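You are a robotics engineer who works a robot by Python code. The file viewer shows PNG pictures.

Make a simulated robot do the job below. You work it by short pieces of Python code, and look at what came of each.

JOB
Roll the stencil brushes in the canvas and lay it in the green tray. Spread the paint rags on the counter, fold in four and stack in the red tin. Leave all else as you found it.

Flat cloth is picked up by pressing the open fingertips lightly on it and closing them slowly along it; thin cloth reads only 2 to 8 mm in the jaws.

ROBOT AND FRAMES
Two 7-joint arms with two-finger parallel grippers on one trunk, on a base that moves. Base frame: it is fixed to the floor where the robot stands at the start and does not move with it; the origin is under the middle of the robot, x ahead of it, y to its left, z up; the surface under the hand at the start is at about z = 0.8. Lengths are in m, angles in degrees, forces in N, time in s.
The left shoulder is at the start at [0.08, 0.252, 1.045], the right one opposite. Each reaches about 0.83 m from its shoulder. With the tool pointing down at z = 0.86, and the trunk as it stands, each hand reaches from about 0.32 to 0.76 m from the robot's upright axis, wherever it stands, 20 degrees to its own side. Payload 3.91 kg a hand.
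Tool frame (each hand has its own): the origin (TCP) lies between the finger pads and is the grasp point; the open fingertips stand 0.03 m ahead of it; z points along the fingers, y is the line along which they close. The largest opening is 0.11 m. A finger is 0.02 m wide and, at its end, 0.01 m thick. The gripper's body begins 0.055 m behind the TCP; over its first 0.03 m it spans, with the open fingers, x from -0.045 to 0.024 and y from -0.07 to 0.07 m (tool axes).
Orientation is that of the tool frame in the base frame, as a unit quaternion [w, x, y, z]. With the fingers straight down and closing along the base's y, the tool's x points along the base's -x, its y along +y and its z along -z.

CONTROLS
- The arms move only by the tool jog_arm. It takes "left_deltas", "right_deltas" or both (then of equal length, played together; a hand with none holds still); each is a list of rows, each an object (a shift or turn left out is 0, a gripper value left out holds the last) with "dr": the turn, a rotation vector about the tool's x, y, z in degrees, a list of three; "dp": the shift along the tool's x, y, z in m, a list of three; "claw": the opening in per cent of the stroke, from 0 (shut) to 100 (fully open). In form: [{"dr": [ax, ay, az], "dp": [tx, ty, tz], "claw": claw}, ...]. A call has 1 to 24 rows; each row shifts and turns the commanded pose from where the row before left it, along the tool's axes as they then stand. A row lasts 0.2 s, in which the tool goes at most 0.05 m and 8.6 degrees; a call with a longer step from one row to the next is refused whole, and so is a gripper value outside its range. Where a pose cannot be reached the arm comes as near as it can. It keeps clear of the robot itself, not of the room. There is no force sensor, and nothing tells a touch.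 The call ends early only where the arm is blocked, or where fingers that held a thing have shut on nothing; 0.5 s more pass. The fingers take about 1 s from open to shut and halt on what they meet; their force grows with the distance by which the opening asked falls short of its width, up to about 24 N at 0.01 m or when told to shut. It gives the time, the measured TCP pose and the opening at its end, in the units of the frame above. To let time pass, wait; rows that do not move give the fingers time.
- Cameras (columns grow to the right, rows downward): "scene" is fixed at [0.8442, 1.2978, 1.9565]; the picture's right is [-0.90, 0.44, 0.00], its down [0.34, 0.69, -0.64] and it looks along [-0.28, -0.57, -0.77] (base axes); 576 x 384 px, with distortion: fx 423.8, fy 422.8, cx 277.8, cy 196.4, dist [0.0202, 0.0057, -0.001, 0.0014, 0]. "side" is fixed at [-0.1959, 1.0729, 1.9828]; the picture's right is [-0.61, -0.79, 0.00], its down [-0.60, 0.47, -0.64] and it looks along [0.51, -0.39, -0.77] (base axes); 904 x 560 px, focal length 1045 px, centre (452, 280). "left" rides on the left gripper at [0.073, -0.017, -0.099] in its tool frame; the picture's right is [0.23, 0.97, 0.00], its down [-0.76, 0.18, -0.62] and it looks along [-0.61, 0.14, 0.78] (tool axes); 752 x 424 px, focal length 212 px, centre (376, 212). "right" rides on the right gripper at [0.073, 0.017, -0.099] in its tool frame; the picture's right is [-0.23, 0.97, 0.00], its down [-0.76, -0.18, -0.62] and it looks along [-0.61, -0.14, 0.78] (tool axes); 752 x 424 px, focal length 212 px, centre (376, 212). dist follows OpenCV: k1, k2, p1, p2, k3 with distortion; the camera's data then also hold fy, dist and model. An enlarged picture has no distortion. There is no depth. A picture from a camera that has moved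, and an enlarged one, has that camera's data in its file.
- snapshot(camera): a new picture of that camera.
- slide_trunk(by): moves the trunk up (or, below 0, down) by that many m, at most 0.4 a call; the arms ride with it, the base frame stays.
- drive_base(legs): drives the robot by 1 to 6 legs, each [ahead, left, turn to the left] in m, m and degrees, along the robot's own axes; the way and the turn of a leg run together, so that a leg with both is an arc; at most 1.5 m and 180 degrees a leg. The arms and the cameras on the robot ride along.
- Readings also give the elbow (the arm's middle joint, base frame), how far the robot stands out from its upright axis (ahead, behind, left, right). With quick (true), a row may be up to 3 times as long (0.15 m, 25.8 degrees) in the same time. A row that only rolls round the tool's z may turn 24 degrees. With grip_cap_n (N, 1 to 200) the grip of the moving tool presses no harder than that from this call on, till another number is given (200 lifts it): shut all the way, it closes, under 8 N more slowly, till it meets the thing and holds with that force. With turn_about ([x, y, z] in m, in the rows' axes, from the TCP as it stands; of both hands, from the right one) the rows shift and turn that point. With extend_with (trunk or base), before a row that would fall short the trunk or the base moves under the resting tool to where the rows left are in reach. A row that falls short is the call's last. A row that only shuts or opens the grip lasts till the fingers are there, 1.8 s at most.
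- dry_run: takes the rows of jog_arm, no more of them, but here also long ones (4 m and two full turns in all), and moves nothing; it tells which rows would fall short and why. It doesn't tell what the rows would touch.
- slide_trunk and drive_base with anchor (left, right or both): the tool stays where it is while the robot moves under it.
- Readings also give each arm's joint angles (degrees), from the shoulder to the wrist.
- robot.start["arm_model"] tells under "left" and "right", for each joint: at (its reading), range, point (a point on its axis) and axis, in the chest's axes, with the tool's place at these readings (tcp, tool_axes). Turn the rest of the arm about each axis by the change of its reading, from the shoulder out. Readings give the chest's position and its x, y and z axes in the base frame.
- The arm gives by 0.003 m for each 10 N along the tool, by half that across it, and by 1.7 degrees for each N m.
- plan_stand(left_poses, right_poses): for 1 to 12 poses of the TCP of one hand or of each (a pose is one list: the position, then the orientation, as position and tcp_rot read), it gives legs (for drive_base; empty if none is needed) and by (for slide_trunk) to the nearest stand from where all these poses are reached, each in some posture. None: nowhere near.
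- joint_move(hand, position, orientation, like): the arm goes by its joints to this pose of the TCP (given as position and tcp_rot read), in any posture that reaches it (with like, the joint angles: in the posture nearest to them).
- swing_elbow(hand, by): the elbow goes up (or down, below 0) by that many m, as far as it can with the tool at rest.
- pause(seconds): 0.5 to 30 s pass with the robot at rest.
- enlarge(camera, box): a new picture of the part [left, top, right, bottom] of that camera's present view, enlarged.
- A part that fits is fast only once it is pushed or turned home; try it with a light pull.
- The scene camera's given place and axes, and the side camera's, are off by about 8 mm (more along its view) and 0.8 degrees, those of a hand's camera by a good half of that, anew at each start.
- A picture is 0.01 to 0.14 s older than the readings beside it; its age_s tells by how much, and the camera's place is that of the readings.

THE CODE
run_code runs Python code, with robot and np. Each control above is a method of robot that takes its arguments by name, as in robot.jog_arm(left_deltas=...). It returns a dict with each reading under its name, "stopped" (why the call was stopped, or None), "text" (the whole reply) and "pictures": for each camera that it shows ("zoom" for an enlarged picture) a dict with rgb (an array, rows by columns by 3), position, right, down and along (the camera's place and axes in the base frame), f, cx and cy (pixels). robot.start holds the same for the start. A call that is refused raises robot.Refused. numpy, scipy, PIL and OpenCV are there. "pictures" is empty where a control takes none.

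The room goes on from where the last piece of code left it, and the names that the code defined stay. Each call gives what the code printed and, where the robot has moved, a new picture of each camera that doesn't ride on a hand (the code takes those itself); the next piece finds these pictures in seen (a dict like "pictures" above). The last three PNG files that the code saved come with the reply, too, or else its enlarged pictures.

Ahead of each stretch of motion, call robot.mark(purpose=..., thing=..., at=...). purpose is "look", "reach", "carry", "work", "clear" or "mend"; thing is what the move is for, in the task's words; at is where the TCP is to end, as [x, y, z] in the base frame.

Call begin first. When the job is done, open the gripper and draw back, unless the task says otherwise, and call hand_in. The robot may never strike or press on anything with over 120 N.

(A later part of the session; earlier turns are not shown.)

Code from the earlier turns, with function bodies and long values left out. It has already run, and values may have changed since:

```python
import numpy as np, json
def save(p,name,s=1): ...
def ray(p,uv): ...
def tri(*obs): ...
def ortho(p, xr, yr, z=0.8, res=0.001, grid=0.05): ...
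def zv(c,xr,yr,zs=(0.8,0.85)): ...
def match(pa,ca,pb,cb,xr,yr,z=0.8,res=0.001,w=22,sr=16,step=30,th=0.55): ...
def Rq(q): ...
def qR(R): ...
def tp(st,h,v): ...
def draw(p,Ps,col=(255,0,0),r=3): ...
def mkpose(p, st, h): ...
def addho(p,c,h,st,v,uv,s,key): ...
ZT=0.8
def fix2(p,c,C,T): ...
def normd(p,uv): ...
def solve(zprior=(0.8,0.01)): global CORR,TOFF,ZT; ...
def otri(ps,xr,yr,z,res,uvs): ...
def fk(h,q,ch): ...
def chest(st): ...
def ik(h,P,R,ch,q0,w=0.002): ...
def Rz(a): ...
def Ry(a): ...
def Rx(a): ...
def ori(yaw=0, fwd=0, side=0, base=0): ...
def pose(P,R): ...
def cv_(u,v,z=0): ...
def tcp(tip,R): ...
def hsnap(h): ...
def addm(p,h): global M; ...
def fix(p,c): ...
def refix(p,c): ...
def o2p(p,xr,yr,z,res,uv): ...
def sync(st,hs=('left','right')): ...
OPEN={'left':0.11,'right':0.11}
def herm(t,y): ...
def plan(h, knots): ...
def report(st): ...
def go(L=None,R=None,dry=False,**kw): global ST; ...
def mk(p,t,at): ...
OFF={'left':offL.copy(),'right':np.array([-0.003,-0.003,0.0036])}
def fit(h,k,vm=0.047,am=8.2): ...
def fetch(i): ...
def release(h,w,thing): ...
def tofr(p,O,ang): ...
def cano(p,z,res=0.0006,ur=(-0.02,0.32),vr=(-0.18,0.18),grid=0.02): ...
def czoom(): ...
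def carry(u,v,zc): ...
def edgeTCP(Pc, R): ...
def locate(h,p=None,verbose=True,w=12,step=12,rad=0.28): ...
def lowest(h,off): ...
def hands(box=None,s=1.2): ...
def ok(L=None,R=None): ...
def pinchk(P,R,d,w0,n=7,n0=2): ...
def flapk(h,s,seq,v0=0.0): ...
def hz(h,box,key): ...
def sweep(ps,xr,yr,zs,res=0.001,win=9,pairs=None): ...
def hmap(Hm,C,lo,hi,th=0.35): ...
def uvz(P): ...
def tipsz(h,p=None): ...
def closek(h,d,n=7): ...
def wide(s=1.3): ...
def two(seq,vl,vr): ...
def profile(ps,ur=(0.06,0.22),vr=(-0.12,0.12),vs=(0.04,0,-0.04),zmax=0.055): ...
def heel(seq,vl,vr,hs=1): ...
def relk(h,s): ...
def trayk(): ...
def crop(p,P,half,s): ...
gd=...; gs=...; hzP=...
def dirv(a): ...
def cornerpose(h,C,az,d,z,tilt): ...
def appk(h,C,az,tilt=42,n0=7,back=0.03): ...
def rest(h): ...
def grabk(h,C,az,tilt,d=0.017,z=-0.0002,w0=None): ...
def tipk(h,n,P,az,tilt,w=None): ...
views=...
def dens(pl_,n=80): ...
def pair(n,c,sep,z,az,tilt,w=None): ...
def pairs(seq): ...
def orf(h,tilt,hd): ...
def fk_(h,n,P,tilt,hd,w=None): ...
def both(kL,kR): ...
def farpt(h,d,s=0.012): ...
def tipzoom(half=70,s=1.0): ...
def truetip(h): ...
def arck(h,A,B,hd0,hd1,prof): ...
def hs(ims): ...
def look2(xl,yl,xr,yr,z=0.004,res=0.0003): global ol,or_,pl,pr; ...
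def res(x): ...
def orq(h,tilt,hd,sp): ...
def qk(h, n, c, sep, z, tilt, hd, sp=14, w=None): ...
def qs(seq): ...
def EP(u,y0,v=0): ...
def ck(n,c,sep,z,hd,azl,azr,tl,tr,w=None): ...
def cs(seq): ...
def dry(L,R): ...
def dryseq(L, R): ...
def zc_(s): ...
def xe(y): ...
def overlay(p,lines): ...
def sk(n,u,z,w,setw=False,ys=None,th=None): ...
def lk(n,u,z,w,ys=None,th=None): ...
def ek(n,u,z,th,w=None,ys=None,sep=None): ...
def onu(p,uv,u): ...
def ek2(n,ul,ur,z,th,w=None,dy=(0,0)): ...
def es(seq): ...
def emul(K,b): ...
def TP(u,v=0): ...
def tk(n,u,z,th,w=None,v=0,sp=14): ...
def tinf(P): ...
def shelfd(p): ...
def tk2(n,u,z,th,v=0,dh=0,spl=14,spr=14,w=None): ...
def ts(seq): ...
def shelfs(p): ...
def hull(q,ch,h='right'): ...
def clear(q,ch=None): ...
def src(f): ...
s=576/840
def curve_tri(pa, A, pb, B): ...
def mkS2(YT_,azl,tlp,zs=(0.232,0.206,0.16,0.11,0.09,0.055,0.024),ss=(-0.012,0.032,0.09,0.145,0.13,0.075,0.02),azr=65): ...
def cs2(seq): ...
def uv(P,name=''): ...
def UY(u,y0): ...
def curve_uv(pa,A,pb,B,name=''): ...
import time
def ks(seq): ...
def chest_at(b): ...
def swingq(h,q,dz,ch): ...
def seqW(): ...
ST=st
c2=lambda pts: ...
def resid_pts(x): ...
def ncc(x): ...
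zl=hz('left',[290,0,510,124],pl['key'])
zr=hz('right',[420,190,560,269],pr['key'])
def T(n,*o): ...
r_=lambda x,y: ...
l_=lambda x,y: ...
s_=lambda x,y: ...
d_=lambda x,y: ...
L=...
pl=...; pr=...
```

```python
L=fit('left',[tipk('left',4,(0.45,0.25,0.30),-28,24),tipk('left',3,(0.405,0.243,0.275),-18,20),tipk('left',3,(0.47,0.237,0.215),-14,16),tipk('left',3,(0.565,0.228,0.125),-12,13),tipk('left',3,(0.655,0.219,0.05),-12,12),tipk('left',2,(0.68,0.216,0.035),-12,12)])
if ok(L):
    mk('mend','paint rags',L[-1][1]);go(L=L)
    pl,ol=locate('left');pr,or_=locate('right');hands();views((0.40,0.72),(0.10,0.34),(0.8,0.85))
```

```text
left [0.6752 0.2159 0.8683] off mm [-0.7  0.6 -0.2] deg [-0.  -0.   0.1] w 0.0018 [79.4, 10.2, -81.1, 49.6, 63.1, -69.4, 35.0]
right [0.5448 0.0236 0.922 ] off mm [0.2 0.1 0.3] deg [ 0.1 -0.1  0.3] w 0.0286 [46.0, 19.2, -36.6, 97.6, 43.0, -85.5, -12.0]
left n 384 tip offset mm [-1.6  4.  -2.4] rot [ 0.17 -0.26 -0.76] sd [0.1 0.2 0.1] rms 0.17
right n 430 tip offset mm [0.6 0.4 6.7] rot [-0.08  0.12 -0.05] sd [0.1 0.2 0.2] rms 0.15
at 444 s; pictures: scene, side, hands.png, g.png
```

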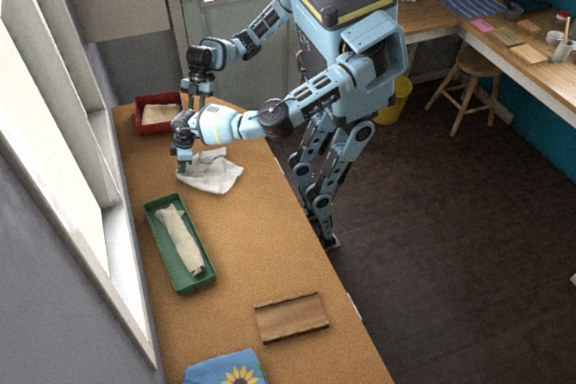

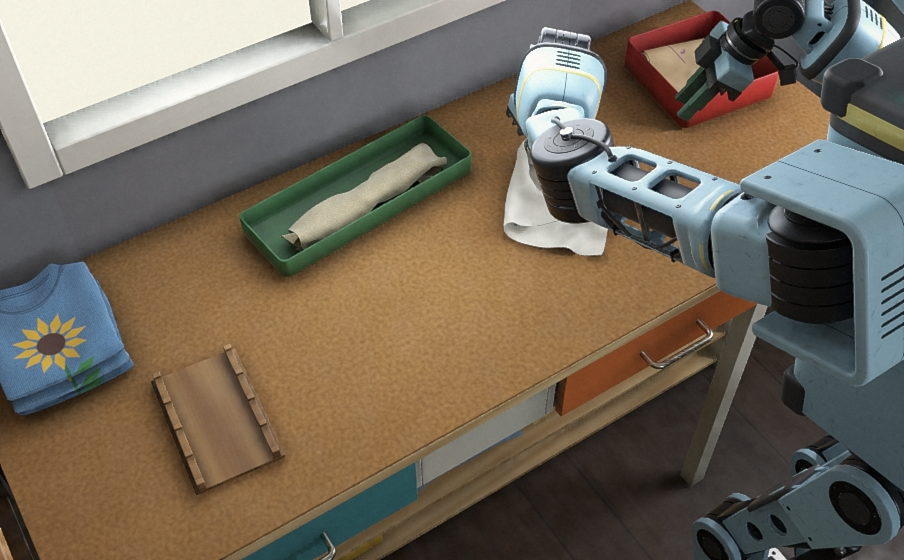

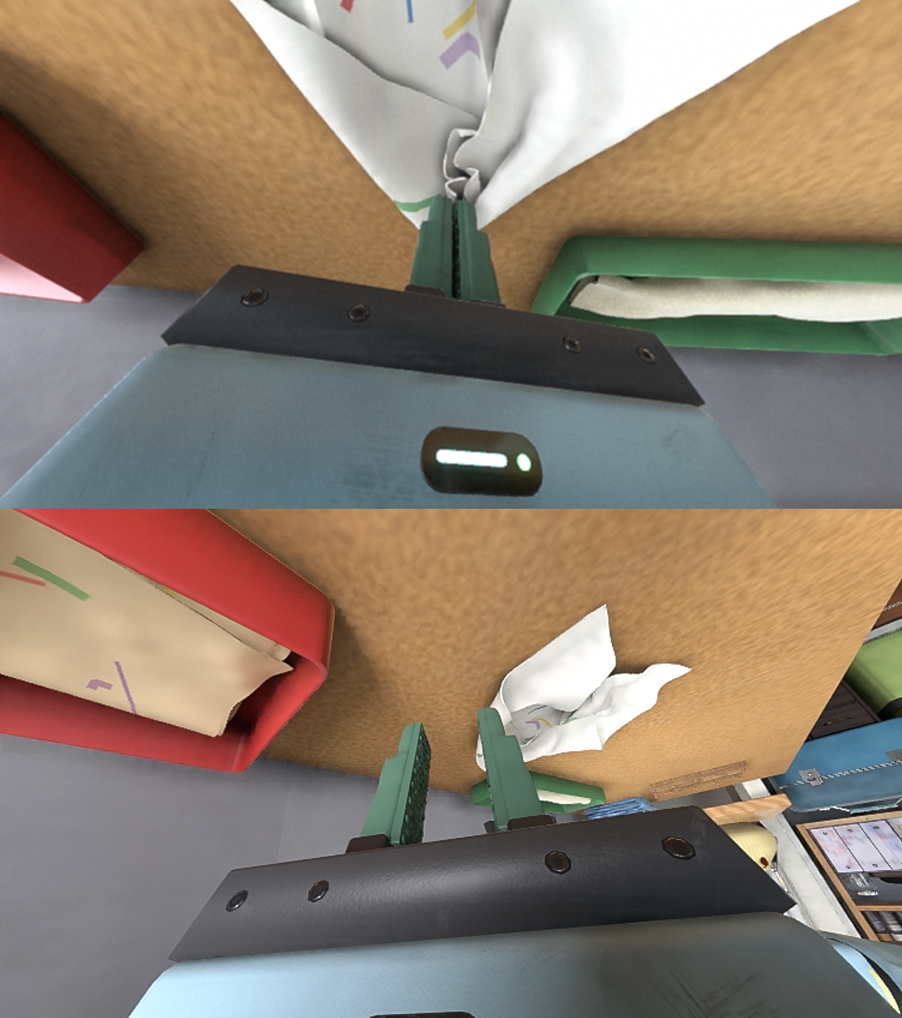

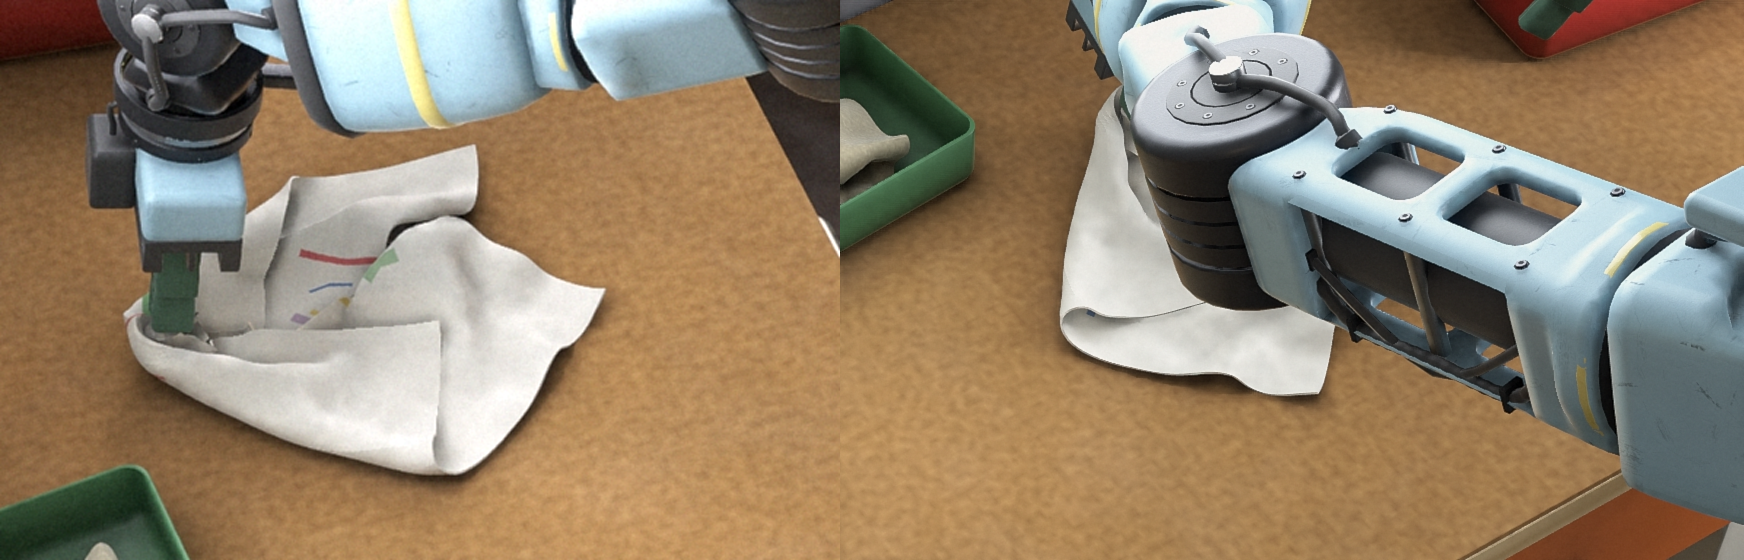

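```python
zr=hz('right',[430,60,620,167],pr['key']);save(zr['rgb'],'a',1.6)
g5=zv('scene',(0.41,0.56),(0.10,0.30),(0.8,0.83));save(g5['rgb'],'b',2)
T('F1',s_(475,145),(pr,(605/1.2,(604-509)/1.2)));T('F2',s_(605,290),(pr,(691/1.2,(669-509)/1.2)));T('F2',s_(605,290),d_(1319,395))
save(ortho(gs,(0.40,0.72),(0.06,0.36),ZT+0.003,0.0004,0.02),'o')
```

```text
F1 [0.4838 0.1345 0.0017] [0.0, 0.0]
F2 [0.4654 0.275  0.0094] [0.0005, 0.0005]
F2 [0.4655 0.2742 0.008 ] [0.0003, 0.0003]
at 444 s; pictures: a.png, b.png, o.png
```

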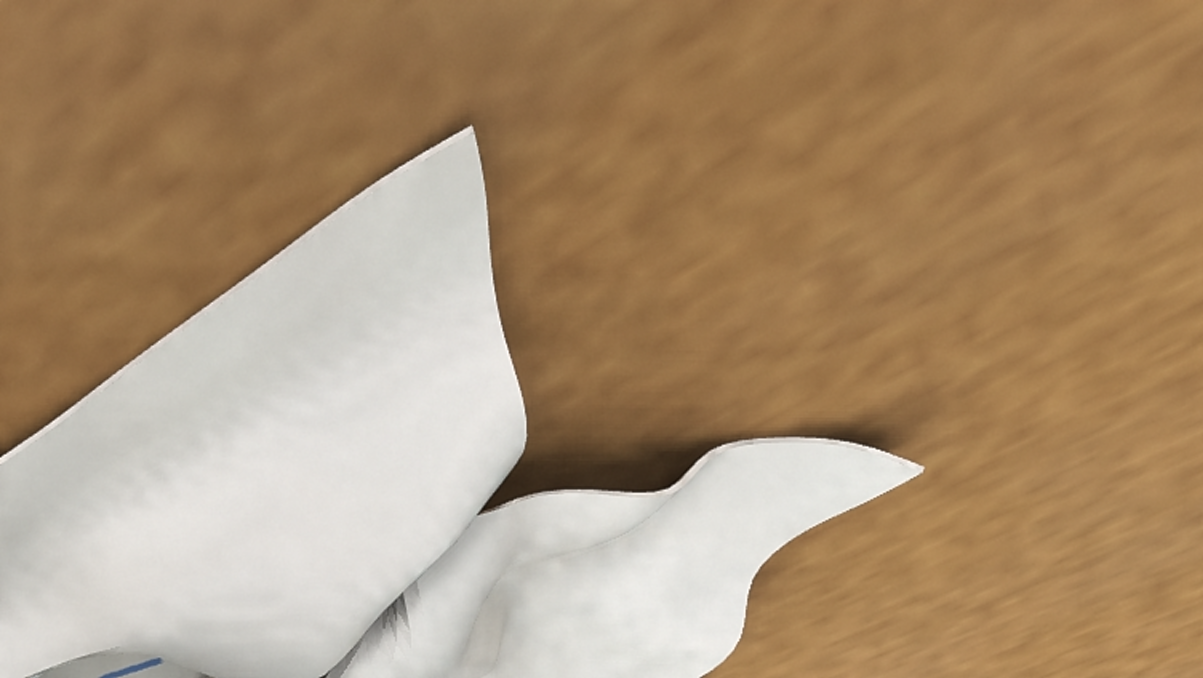

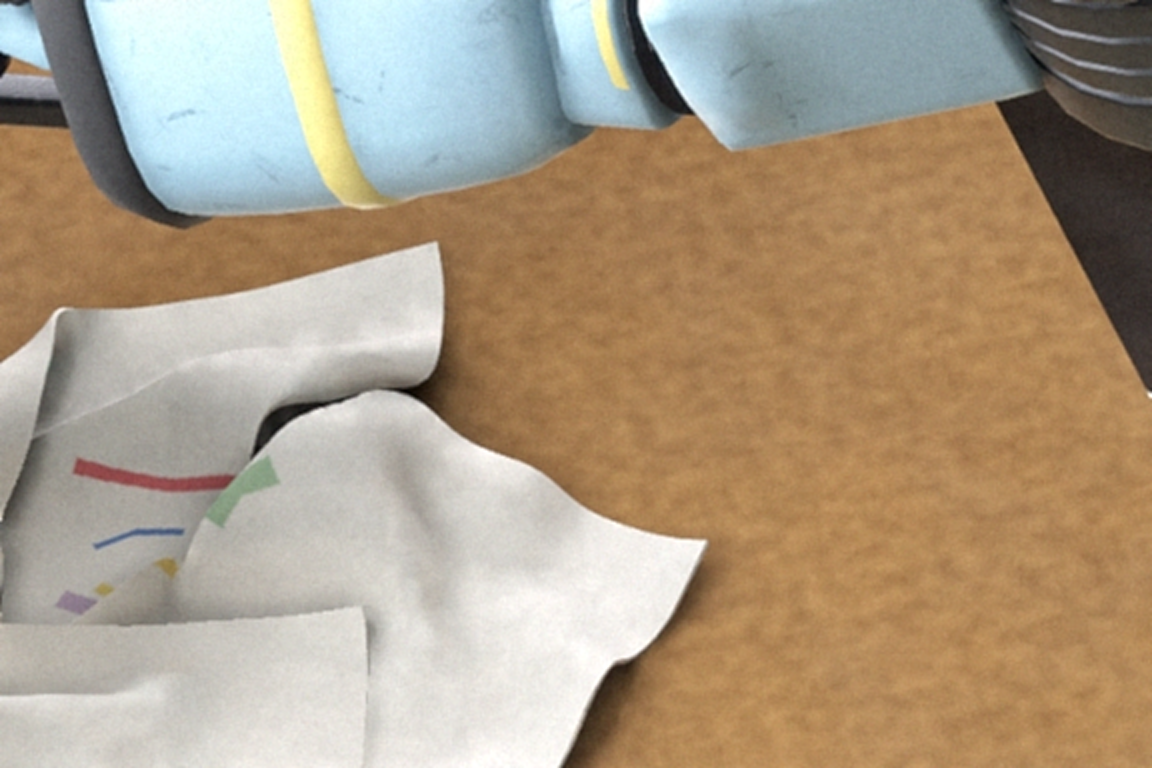

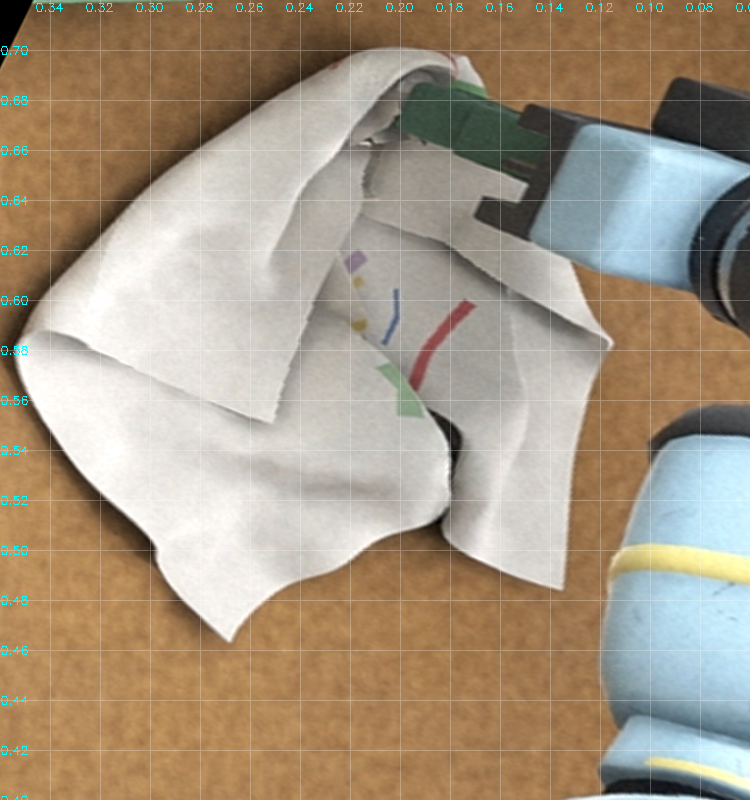

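```python
F1=np.array([0.4838,0.1345]);F2=np.array([0.4655,0.2745]);AF1,AF2=39,-14
OFF['left']=np.array([-0.003,0.002,-0.0015]);OFF['right']=np.array([0.0015,0.001,0.0066])
L=[tipk('left',2,(0.68,0.216,0.034),-12,12,0.024),tipk('left',2,(0.675,0.218,0.08),-12,15,0.028)]
mk('clear','paint rags',L[-1][1]);go(L=L)
L=[tipk('left',5,(0.53,0.265,0.092),-14,30),(5,)+cornerpose('left',F2,AF2,-0.018,0.022,40)+(None,)]
R=[tipk('right',5,(0.485,0.07,0.07),43,35),(5,)+cornerpose('right',F1,AF1,-0.016,0.018,40)+(None,)]
L,R=both(L,R)
if dry(L,R):
    mk('reach','paint rags',L[-1][1]);go(L=L,R=R)
    look2((0.43,0.55),(0.21,0.33),(0.45,0.57),(0.08,0.20),z=0.002,res=0.0002);print(lowest('left',ol),lowest('right',or_));tipzoom(100);views((0.44,0.72),(0.10,0.36),(0.8,0.83))
```

```text
left [0.6701 0.2184 0.9111] off mm [-0.3  0.8 -0.6] deg [0.1 0.1 0.2] w 0.0277 [82.4, 15.6, -82.0, 61.5, 62.5, -72.1, 41.3]
right [0.5446 0.0233 0.9213] off mm [ 0.  -0.2 -0.4] deg [ 0.1 -0.1  0.3] w 0.0286 [45.9, 19.2, -36.6, 97.5, 43.0, -85.4, -12.0]
10 every row is in reach
left [0.4391 0.2804 0.855 ] off mm [-0.7  0.7  0.9] deg [ 0.2  0.2 -0.1] w 0.0277 [59.7, 44.8, -94.2, 125.0, 5.4, -74.4, 85.3]
right [0.4611 0.1166 0.8423] off mm [0.3 0.5 0.3] deg [ 0.1  0.2 -0. ] w 0.0286 [24.6, 13.9, -43.1, 107.1, 17.9, -66.5, 3.1]
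left n 315 tip offset mm [-6.5 -0.4 -2.1] rot [-0.19  0.56 -1.4 ] sd [0.1 0.2 0.1] rms 0.18
right n 361 tip offset mm [ 1.8 -1.1  5.6] rot [-0.12  0.21 -0.21] sd [0.2 0.2 0.1] rms 0.12
[22.3, 22.3] [17.2, 17.3]
at 447 s; pictures: scene, side, o2.png, tips.png, g.png
```

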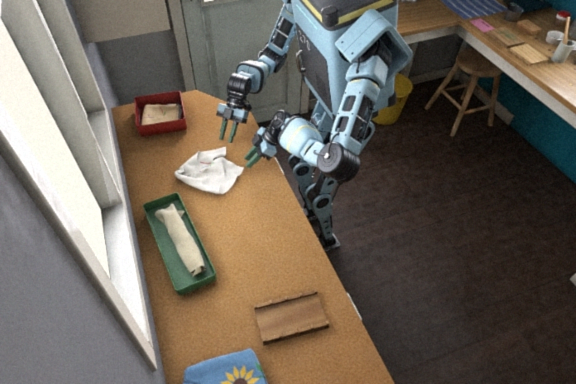

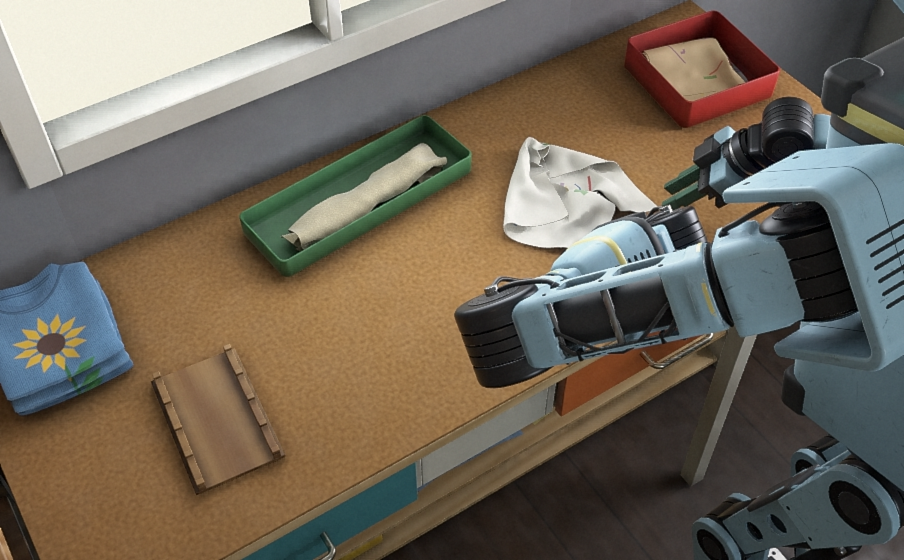

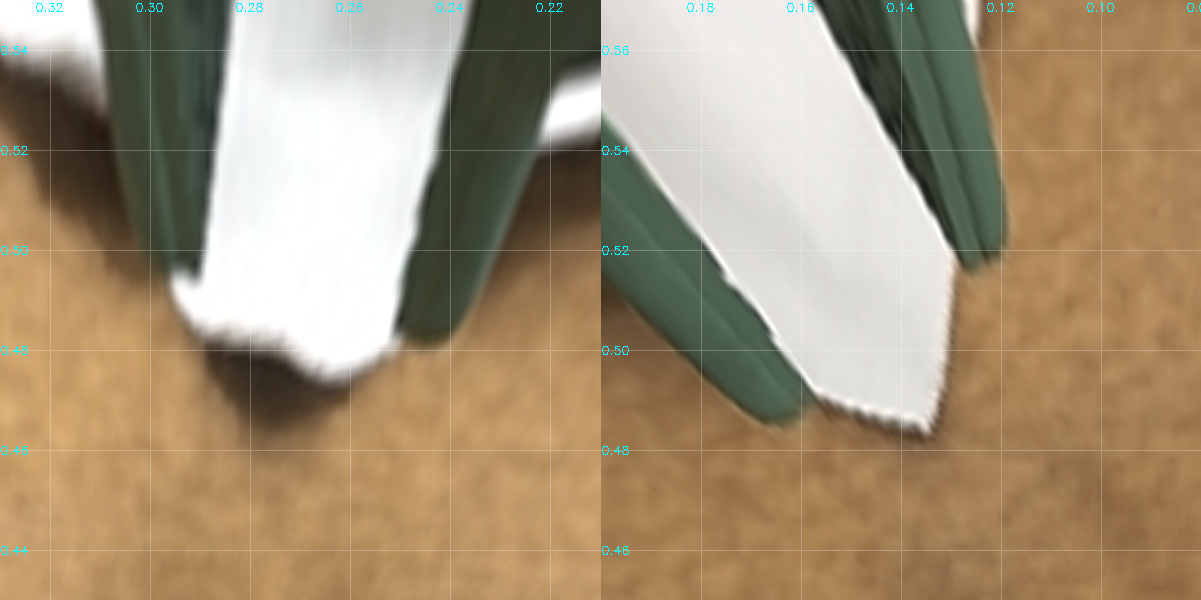

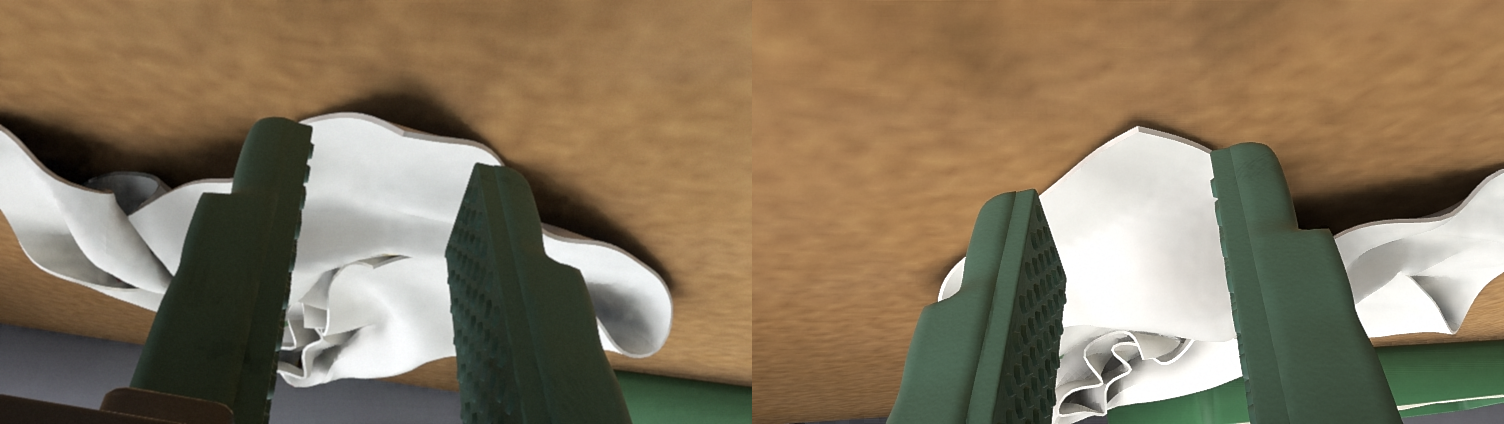

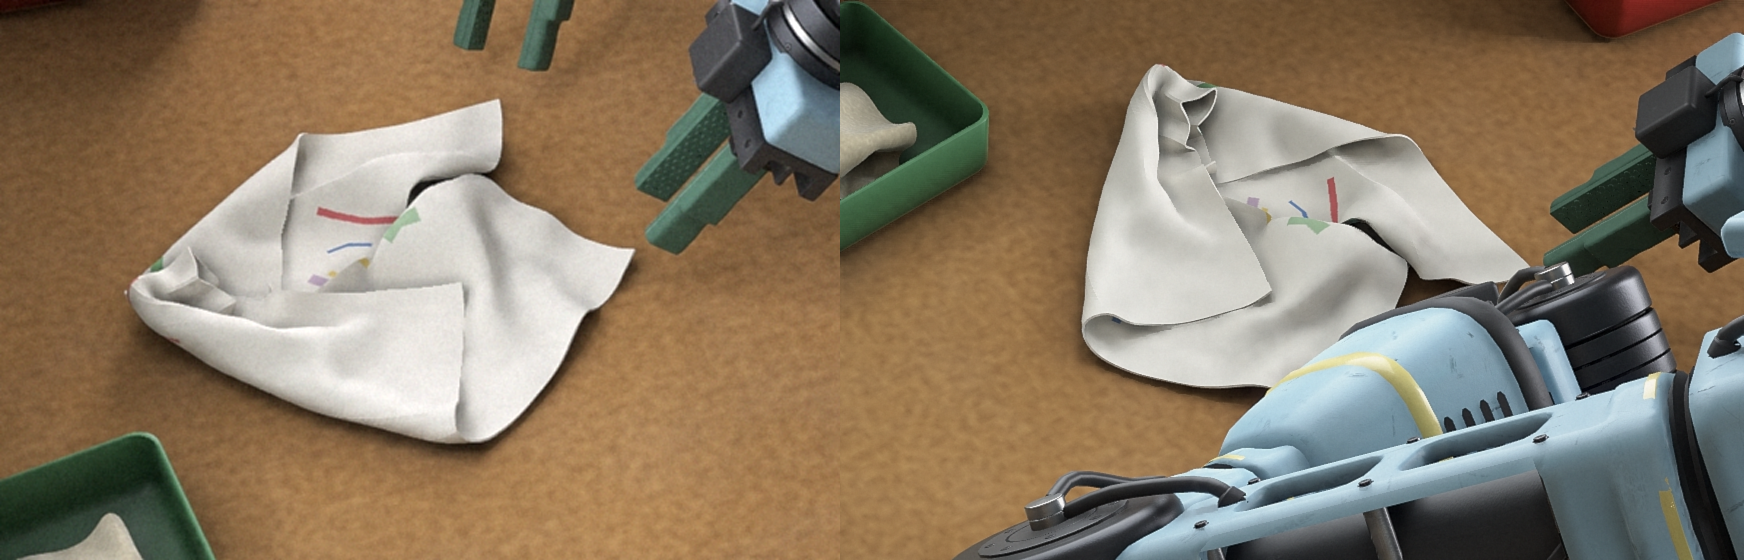

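```python
OFF['left']=ol.copy();OFF['right']=or_.copy()
F2=np.array([0.4648,0.275]);F1=np.array([0.4835,0.134])
L=[(2,)+cornerpose('left',F2,-12,0.004,0.016,40)+(None,)]+grabk('left',F2,-12,40,0.018,-0.0002,0.028)
R=[(2,)+cornerpose('right',F1,38,0.004,0.011,40)+(None,)]+grabk('right',F1,38,40,0.018,-0.0002,0.028)
if dry(L,R):
    mk('reach','paint rags',L[2][1]);go(L=L,R=R);tipzoom(100)
    if min(ST['left_grip_width'],ST['right_grip_width'])>0.0012:
        L,R=cs([(3,(0.50,0.205),0.15,0.06,-1,20,38,38,38),(4,(0.55,0.21),0.185,0.19,-4,34,38,33,33),(3,(0.60,0.21),0.205,0.285,-5,38,38,30,30)])
        if dry(L,R):
            mk('work','paint rags',L[-1][1]);go(L=L,R=R);time.sleep(1.0);pl,ol=locate('left');pr,or_=locate('right');hands();views((0.52,0.70),(0.06,0.36),(0.8,1.1))
```

```text
14 every row is in reach
left [0.4777 0.2741 0.8351] off mm [ 0.2 -0.   2.6] deg [-0.  -0.  -0.4] w 0.0018 [61.0, 41.4, -93.4, 116.0, 7.4, -69.9, 85.3]
right [0.487  0.1386 0.827 ] off mm [ 0.3 -0.4  2.2] deg [ 0.2 -0.5 -0.1] w 0.0022 [27.4, 9.3, -44.0, 98.7, 15.7, -62.8, 3.1]
10 every row is in reach
left [0.4889 0.2859 0.8821] off mm [-115.5  -36.9 -232.1] deg [-4.5 -7.1 22.9] w 0.0 [69.0, 47.3, -93.9, 121.3, 18.2, -64.8, 76.0]
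right [0.4827 0.1209 0.8742] off mm [ -93.9   20.1 -232.4] deg [ 4.6 -6.8  4.1] w 0.0022 [29.4, 10.9, -42.1, 106.8, 18.0, -73.7, 4.9]
STOPPED stopped in row 3 (left hand): the held thing left the tool; the commanded pose is now the measured one
t: 452.6
left_position: [0.4889, 0.2859, 0.8821]
left_tcp_rot: [0.323, 0.164, 0.93, -0.058]
left_grip_width: 0.0
left_joint angles: [69.0, 47.3, -93.9, 121.3, 18.2, -64.8, 76.0]
left_elbow: [0.3209, 0.62, 1.108]
right_position: [0.4827, 0.1209, 0.8742]
right_tcp_rot: [0.311, -0.301, 0.896, 0.103]
right_grip_width: 0.0022
right_joint angles: [29.4, 10.9, -42.1, 106.8, 18.0, -73.7, 4.9]
right_elbow: [0.163, -0.1401, 0.9351]
left joints allow a turn about the tool's z of: [290.0, -180.0]
right joints allow a turn about the tool's z of: [60.0, -290.0]
trunk travel left (down, up): [-0.496, 0.018]
robot x, y, heading: [0.0513, 0.1672, -5.3]
stands out: [0.46, 0.28, 0.54, 0.36]
chest position: [0.0499, 0.1667, 1.2474]
chest axes: [[0.9751, -0.0925, -0.2017], [0.0944, 0.9955, 0.0], [0.2008, -0.019, 0.9794]]
stopped in row 3 (left hand): the held thing left the tool; the commanded pose is now the measured one
Traceback (most recent call last):
  File "code241", line 11, in <module>
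    mk('work','paint rags',L[-1][1]);go(L=L,R=R);time.sleep(1.0);pl,ol=locate('left');pr,or_=locate('right');hands();views((0.52,0.70),(0.06,0.36),(0.8,1.1))
                                     ~~^^^^^^^^^
  File "code13", line 64, in go
    if st['stopped']: print(st['text']);sync(st,e.keys());raise RuntimeError('stopped')
                                                          ^^^^^^^^^^^^^^^^^^^^^^^^^^^^^
RuntimeError: stopped
at 453 s; pictures: scene, side, tips.png
```

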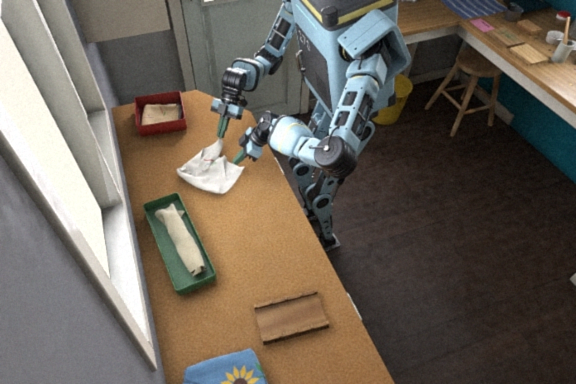

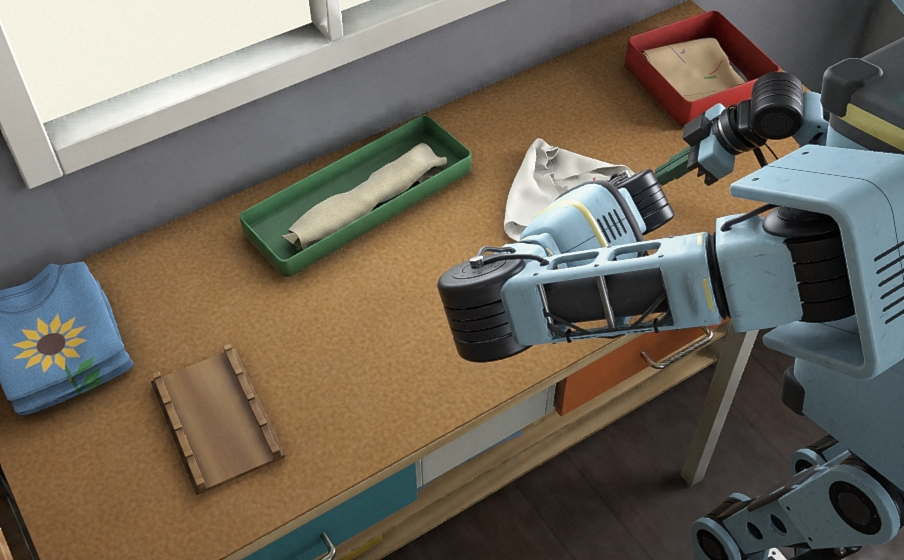

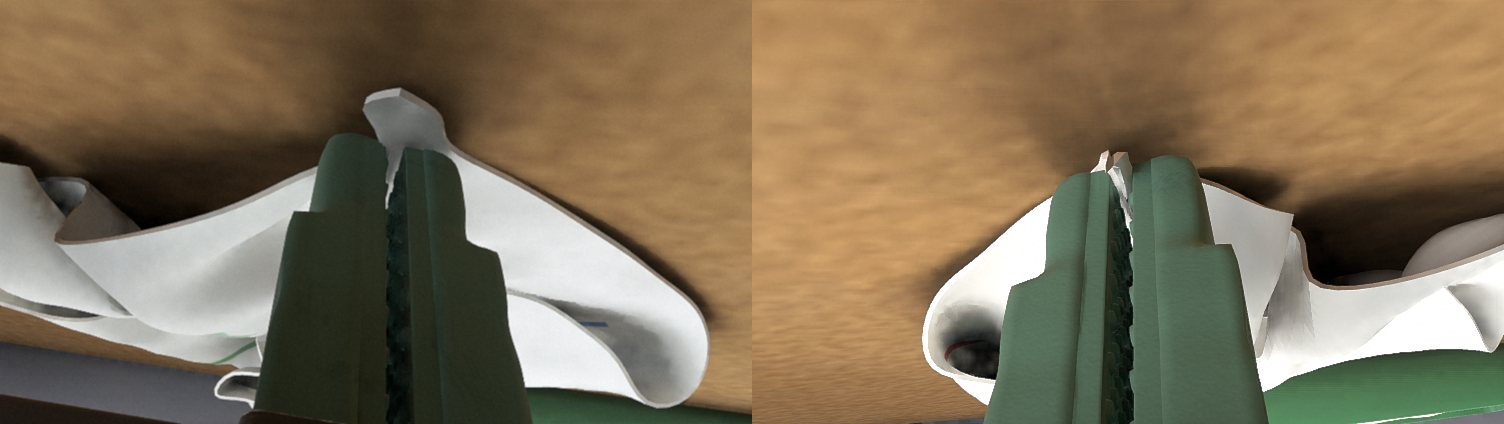

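```python
OPEN['left']=0.0
look2((0.43,0.55),(0.21,0.33),(0.43,0.55),(0.21,0.33),z=0.002,res=0.0002)
zl=hzP('left',pl,(0.475,0.27,ZT),70);zr=hzP('right',pr,(0.475,0.27,ZT),45);save(hs([zl['rgb'],zr['rgb']]),'a',1.2)
views((0.44,0.54),(0.20,0.32),(0.8,0.83));print(OPEN,truetip('left'),truetip('right'))
```

```text
left n 445 tip offset mm [-6.2  0.2 -2.6] rot [-0.08  0.5  -1.28] sd [0.1 0.2 0.1] rms 0.15
right n 469 tip offset mm [ 1.5 -1.1  5.5] rot [ 0.03  0.21 -0.28] sd [0.1 0.1 0.1] rms 0.15
{'left': 0.0, 'right': 0.0} [0.49987894 0.27904355 0.8565066 ] [0.49938696 0.13097711 0.85622618]
at 453 s; pictures: o2.png, a.png, g.png
```

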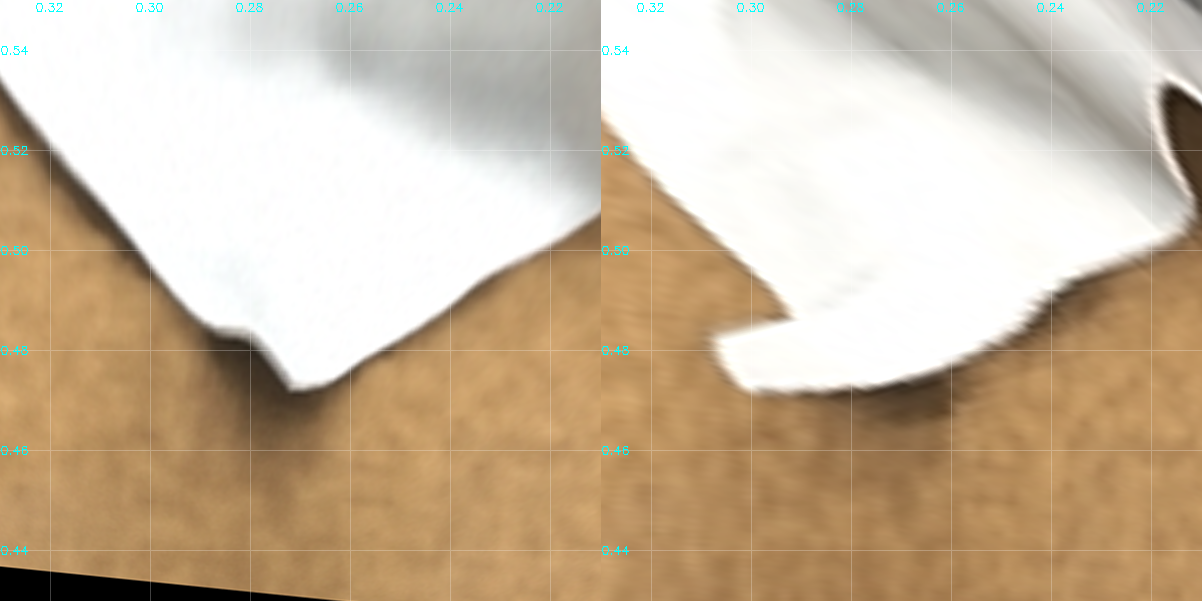

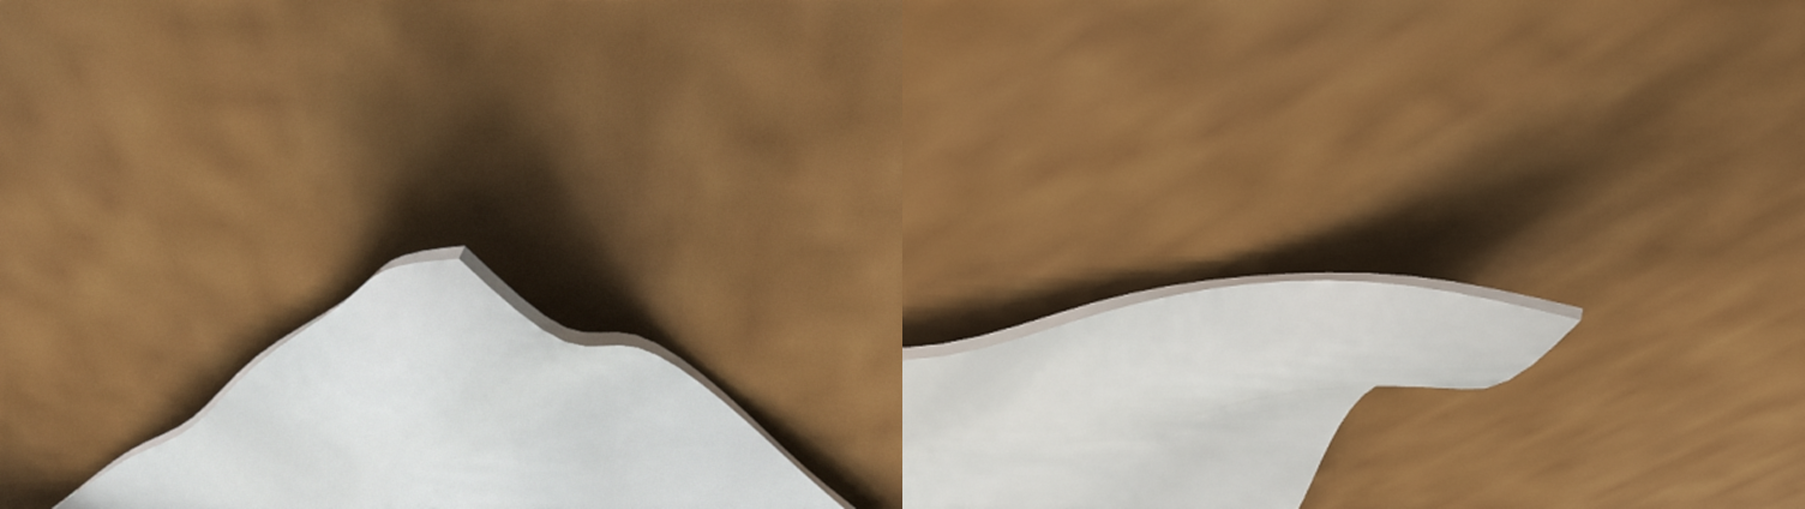

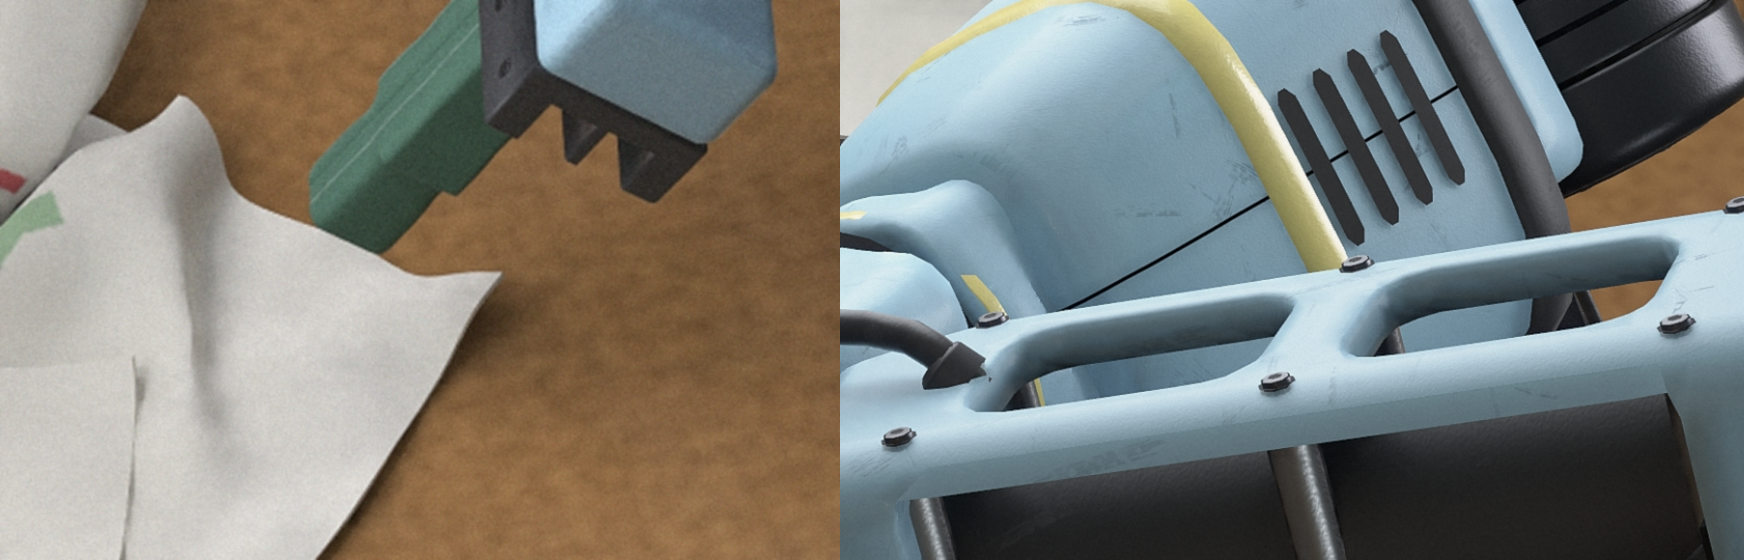

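```python
k_=1.2
T('tip',l_(463,250),r_(1582,314))
hr_l=np.array([(463,250),(400,258),(380,270),(340,302),(260,352),(190,420),(120,460),(60,503)])/k_
hr_r=(np.array([(1582,314),(1480,290),(1400,278),(1320,275),(1220,281),(1120,298),(1020,327),(940,347),(905,352)])-[902,0])/k_
curve_tri(zl,[tuple(x) for x in hr_l[1:-1]],zr,hr_r)
print('left hem')
hl_l=np.array([(463,250),(520,300),(570,332),(600,339),(630,338),(670,358),(740,412),(850,507)])/k_
hl_r=(np.array([(1582,318),(1540,358),(1505,382),(1480,388),(1400,386),(1375,388),(1345,420),(1300,508)])-[902,0])/k_
curve_tri(zl,[tuple(x) for x in hl_l[1:-1]],zr,hl_r)
```

```text
tip [0.4626 0.276  0.0129] [0.0001, 0.0001]
(np.float64(333.33333333333337), np.float64(215.0)) [514. 249.] [0.4641 0.2696 0.0117] 0.0
(np.float64(316.6666666666667), np.float64(225.0)) [399. 231.] [0.4712 0.2645 0.0055] 0.0
(np.float64(283.33333333333337), np.float64(251.66666666666669)) [291. 233.] [0.4779 0.2576 0.0023] 0.0
(np.float64(216.66666666666669), np.float64(293.33333333333337)) [173. 251.] [0.4841 0.2464 0.0024] 0.0
(np.float64(158.33333333333334), np.float64(350.0)) [ 34. 289.] [0.4928 0.2345 0.0034] 0.0
(np.float64(100.0), np.float64(383.33333333333337)) [  2. 293.] [0.4922 0.2266 0.0075] 0.0028
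left hem
(np.float64(433.33333333333337), np.float64(250.0)) [533. 297.] [0.468  0.2801 0.013 ] 0.0
(np.float64(475.0), np.float64(276.6666666666667)) [502. 319.] [0.4728 0.2838 0.0119] 0.0
(np.float64(500.0), np.float64(282.5)) [486. 322.] [0.4752 0.2861 0.0104] 0.0
(np.float64(525.0), np.float64(281.6666666666667)) [485. 322.] [0.4764 0.2887 0.0093] 0.0
(np.float64(558.3333333333334), np.float64(298.33333333333337)) [400. 323.] [0.4856 0.2911 0.003 ] 0.0
(np.float64(616.6666666666667), np.float64(343.33333333333337)) [363. 363.] [0.4939 0.2979 0.0022] 0.0002
at 453 s; pictures: none, as the robot has not moved
```

```python
OFF['left']=ol.copy()
G2=np.array([0.4735,0.274])
P,Rm=cornerpose('left',G2,-10,0,0.0002,25)
L=fit('left',[(3,)+cornerpose('left',G2,-10,-0.003,0.024,29)+(0.039,),(2,)+cornerpose('left',G2,-10,-0.002,0.007,25)+(None,)]+pinchk(P,Rm,np.zeros(3),0.039,n=6,n0=1))
if ok(L):
    mk('mend','paint rags',P);go(L=L);tipzoom(80)
    zr=hzP('right',pr,(0.475,0.27,ZT+0.01),45);save(zr['rgb'],'a',1.2)
```

```text
left [0.4763 0.274  0.8358] off mm [ 0.2 -0.4  0.4] deg [0.3 0.1 0.2] w 0.0024 [66.3, 39.1, -91.8, 112.6, 30.0, -73.3, 78.9]
right [0.4827 0.1209 0.8744] off mm [0.  0.  0.2] deg [0. 0. 0.] w 0.0022 [29.4, 10.8, -42.2, 106.9, 18.0, -73.9, 4.9]
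at 457 s; pictures: scene, side, tips.png, a.png
```

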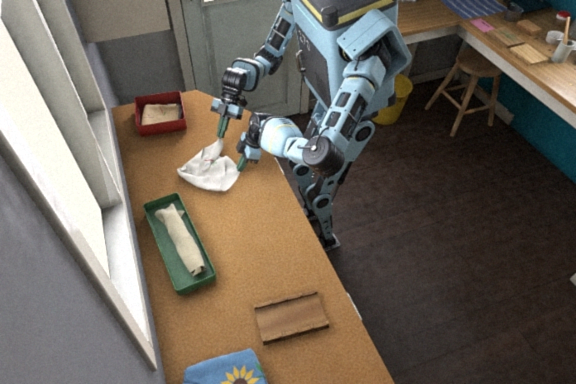

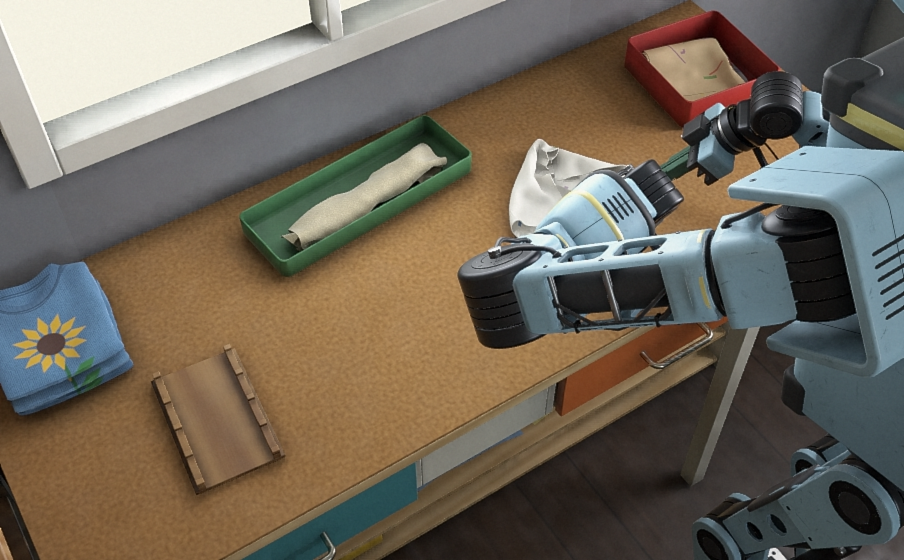

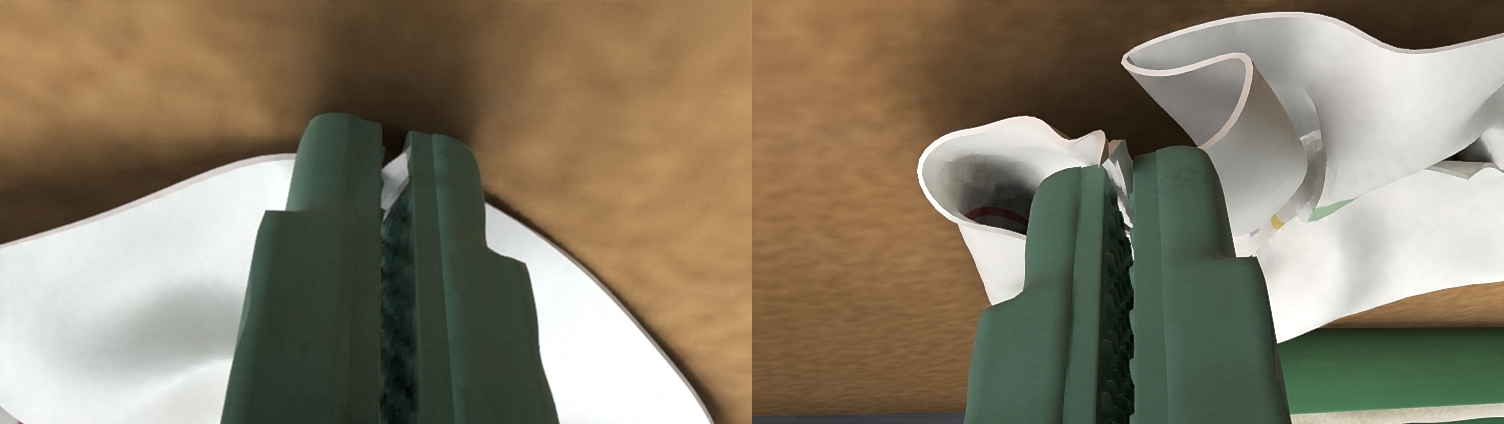

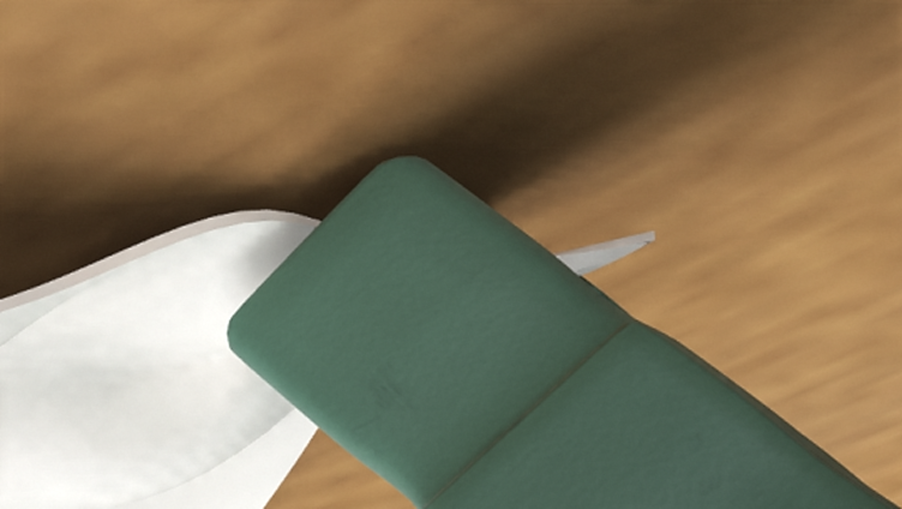

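```python
L,R=cs([(3,(0.50,0.205),0.155,0.07,-2,20,38,24,38),(4,(0.555,0.21),0.19,0.19,-4,34,38,21,33),(3,(0.605,0.21),0.21,0.285,-5,38,38,20,30)])
if dry(L,R):
    mk('work','paint rags',L[-1][1]);go(L=L,R=R);time.sleep(1.0);pl,ol=locate('left');pr,or_=locate('right');hands();views((0.52,0.70),(0.06,0.36),(0.8,1.1))
```

```text
10 every row is in reach
left [0.613  0.3205 1.1163] off mm [ 0.1 -0.9 -0.7] deg [0.2 0.3 0.1] w 0.0022 [100.6, 43.7, -79.7, 94.5, 85.5, -80.4, 13.3]
right [0.5822 0.0983 1.1062] off mm [ 0.8  0.  -0.4] deg [-0.1 -0.1  0.2] w 0.0022 [64.1, -0.3, -30.8, 95.2, 31.1, -107.5, 7.1]
left n 369 tip offset mm [-0.2  2.6 -5.1] rot [ 0.1  -0.05 -0.34] sd [0.9 0.5 0.4] rms 0.18
right n 382 tip offset mm [-2.1 -0.2  4.3] rot [ 0.05  0.04 -0.12] sd [0.3 0.4 0.3] rms 0.17
at 463 s; pictures: scene, side, hands.png, g.png
```

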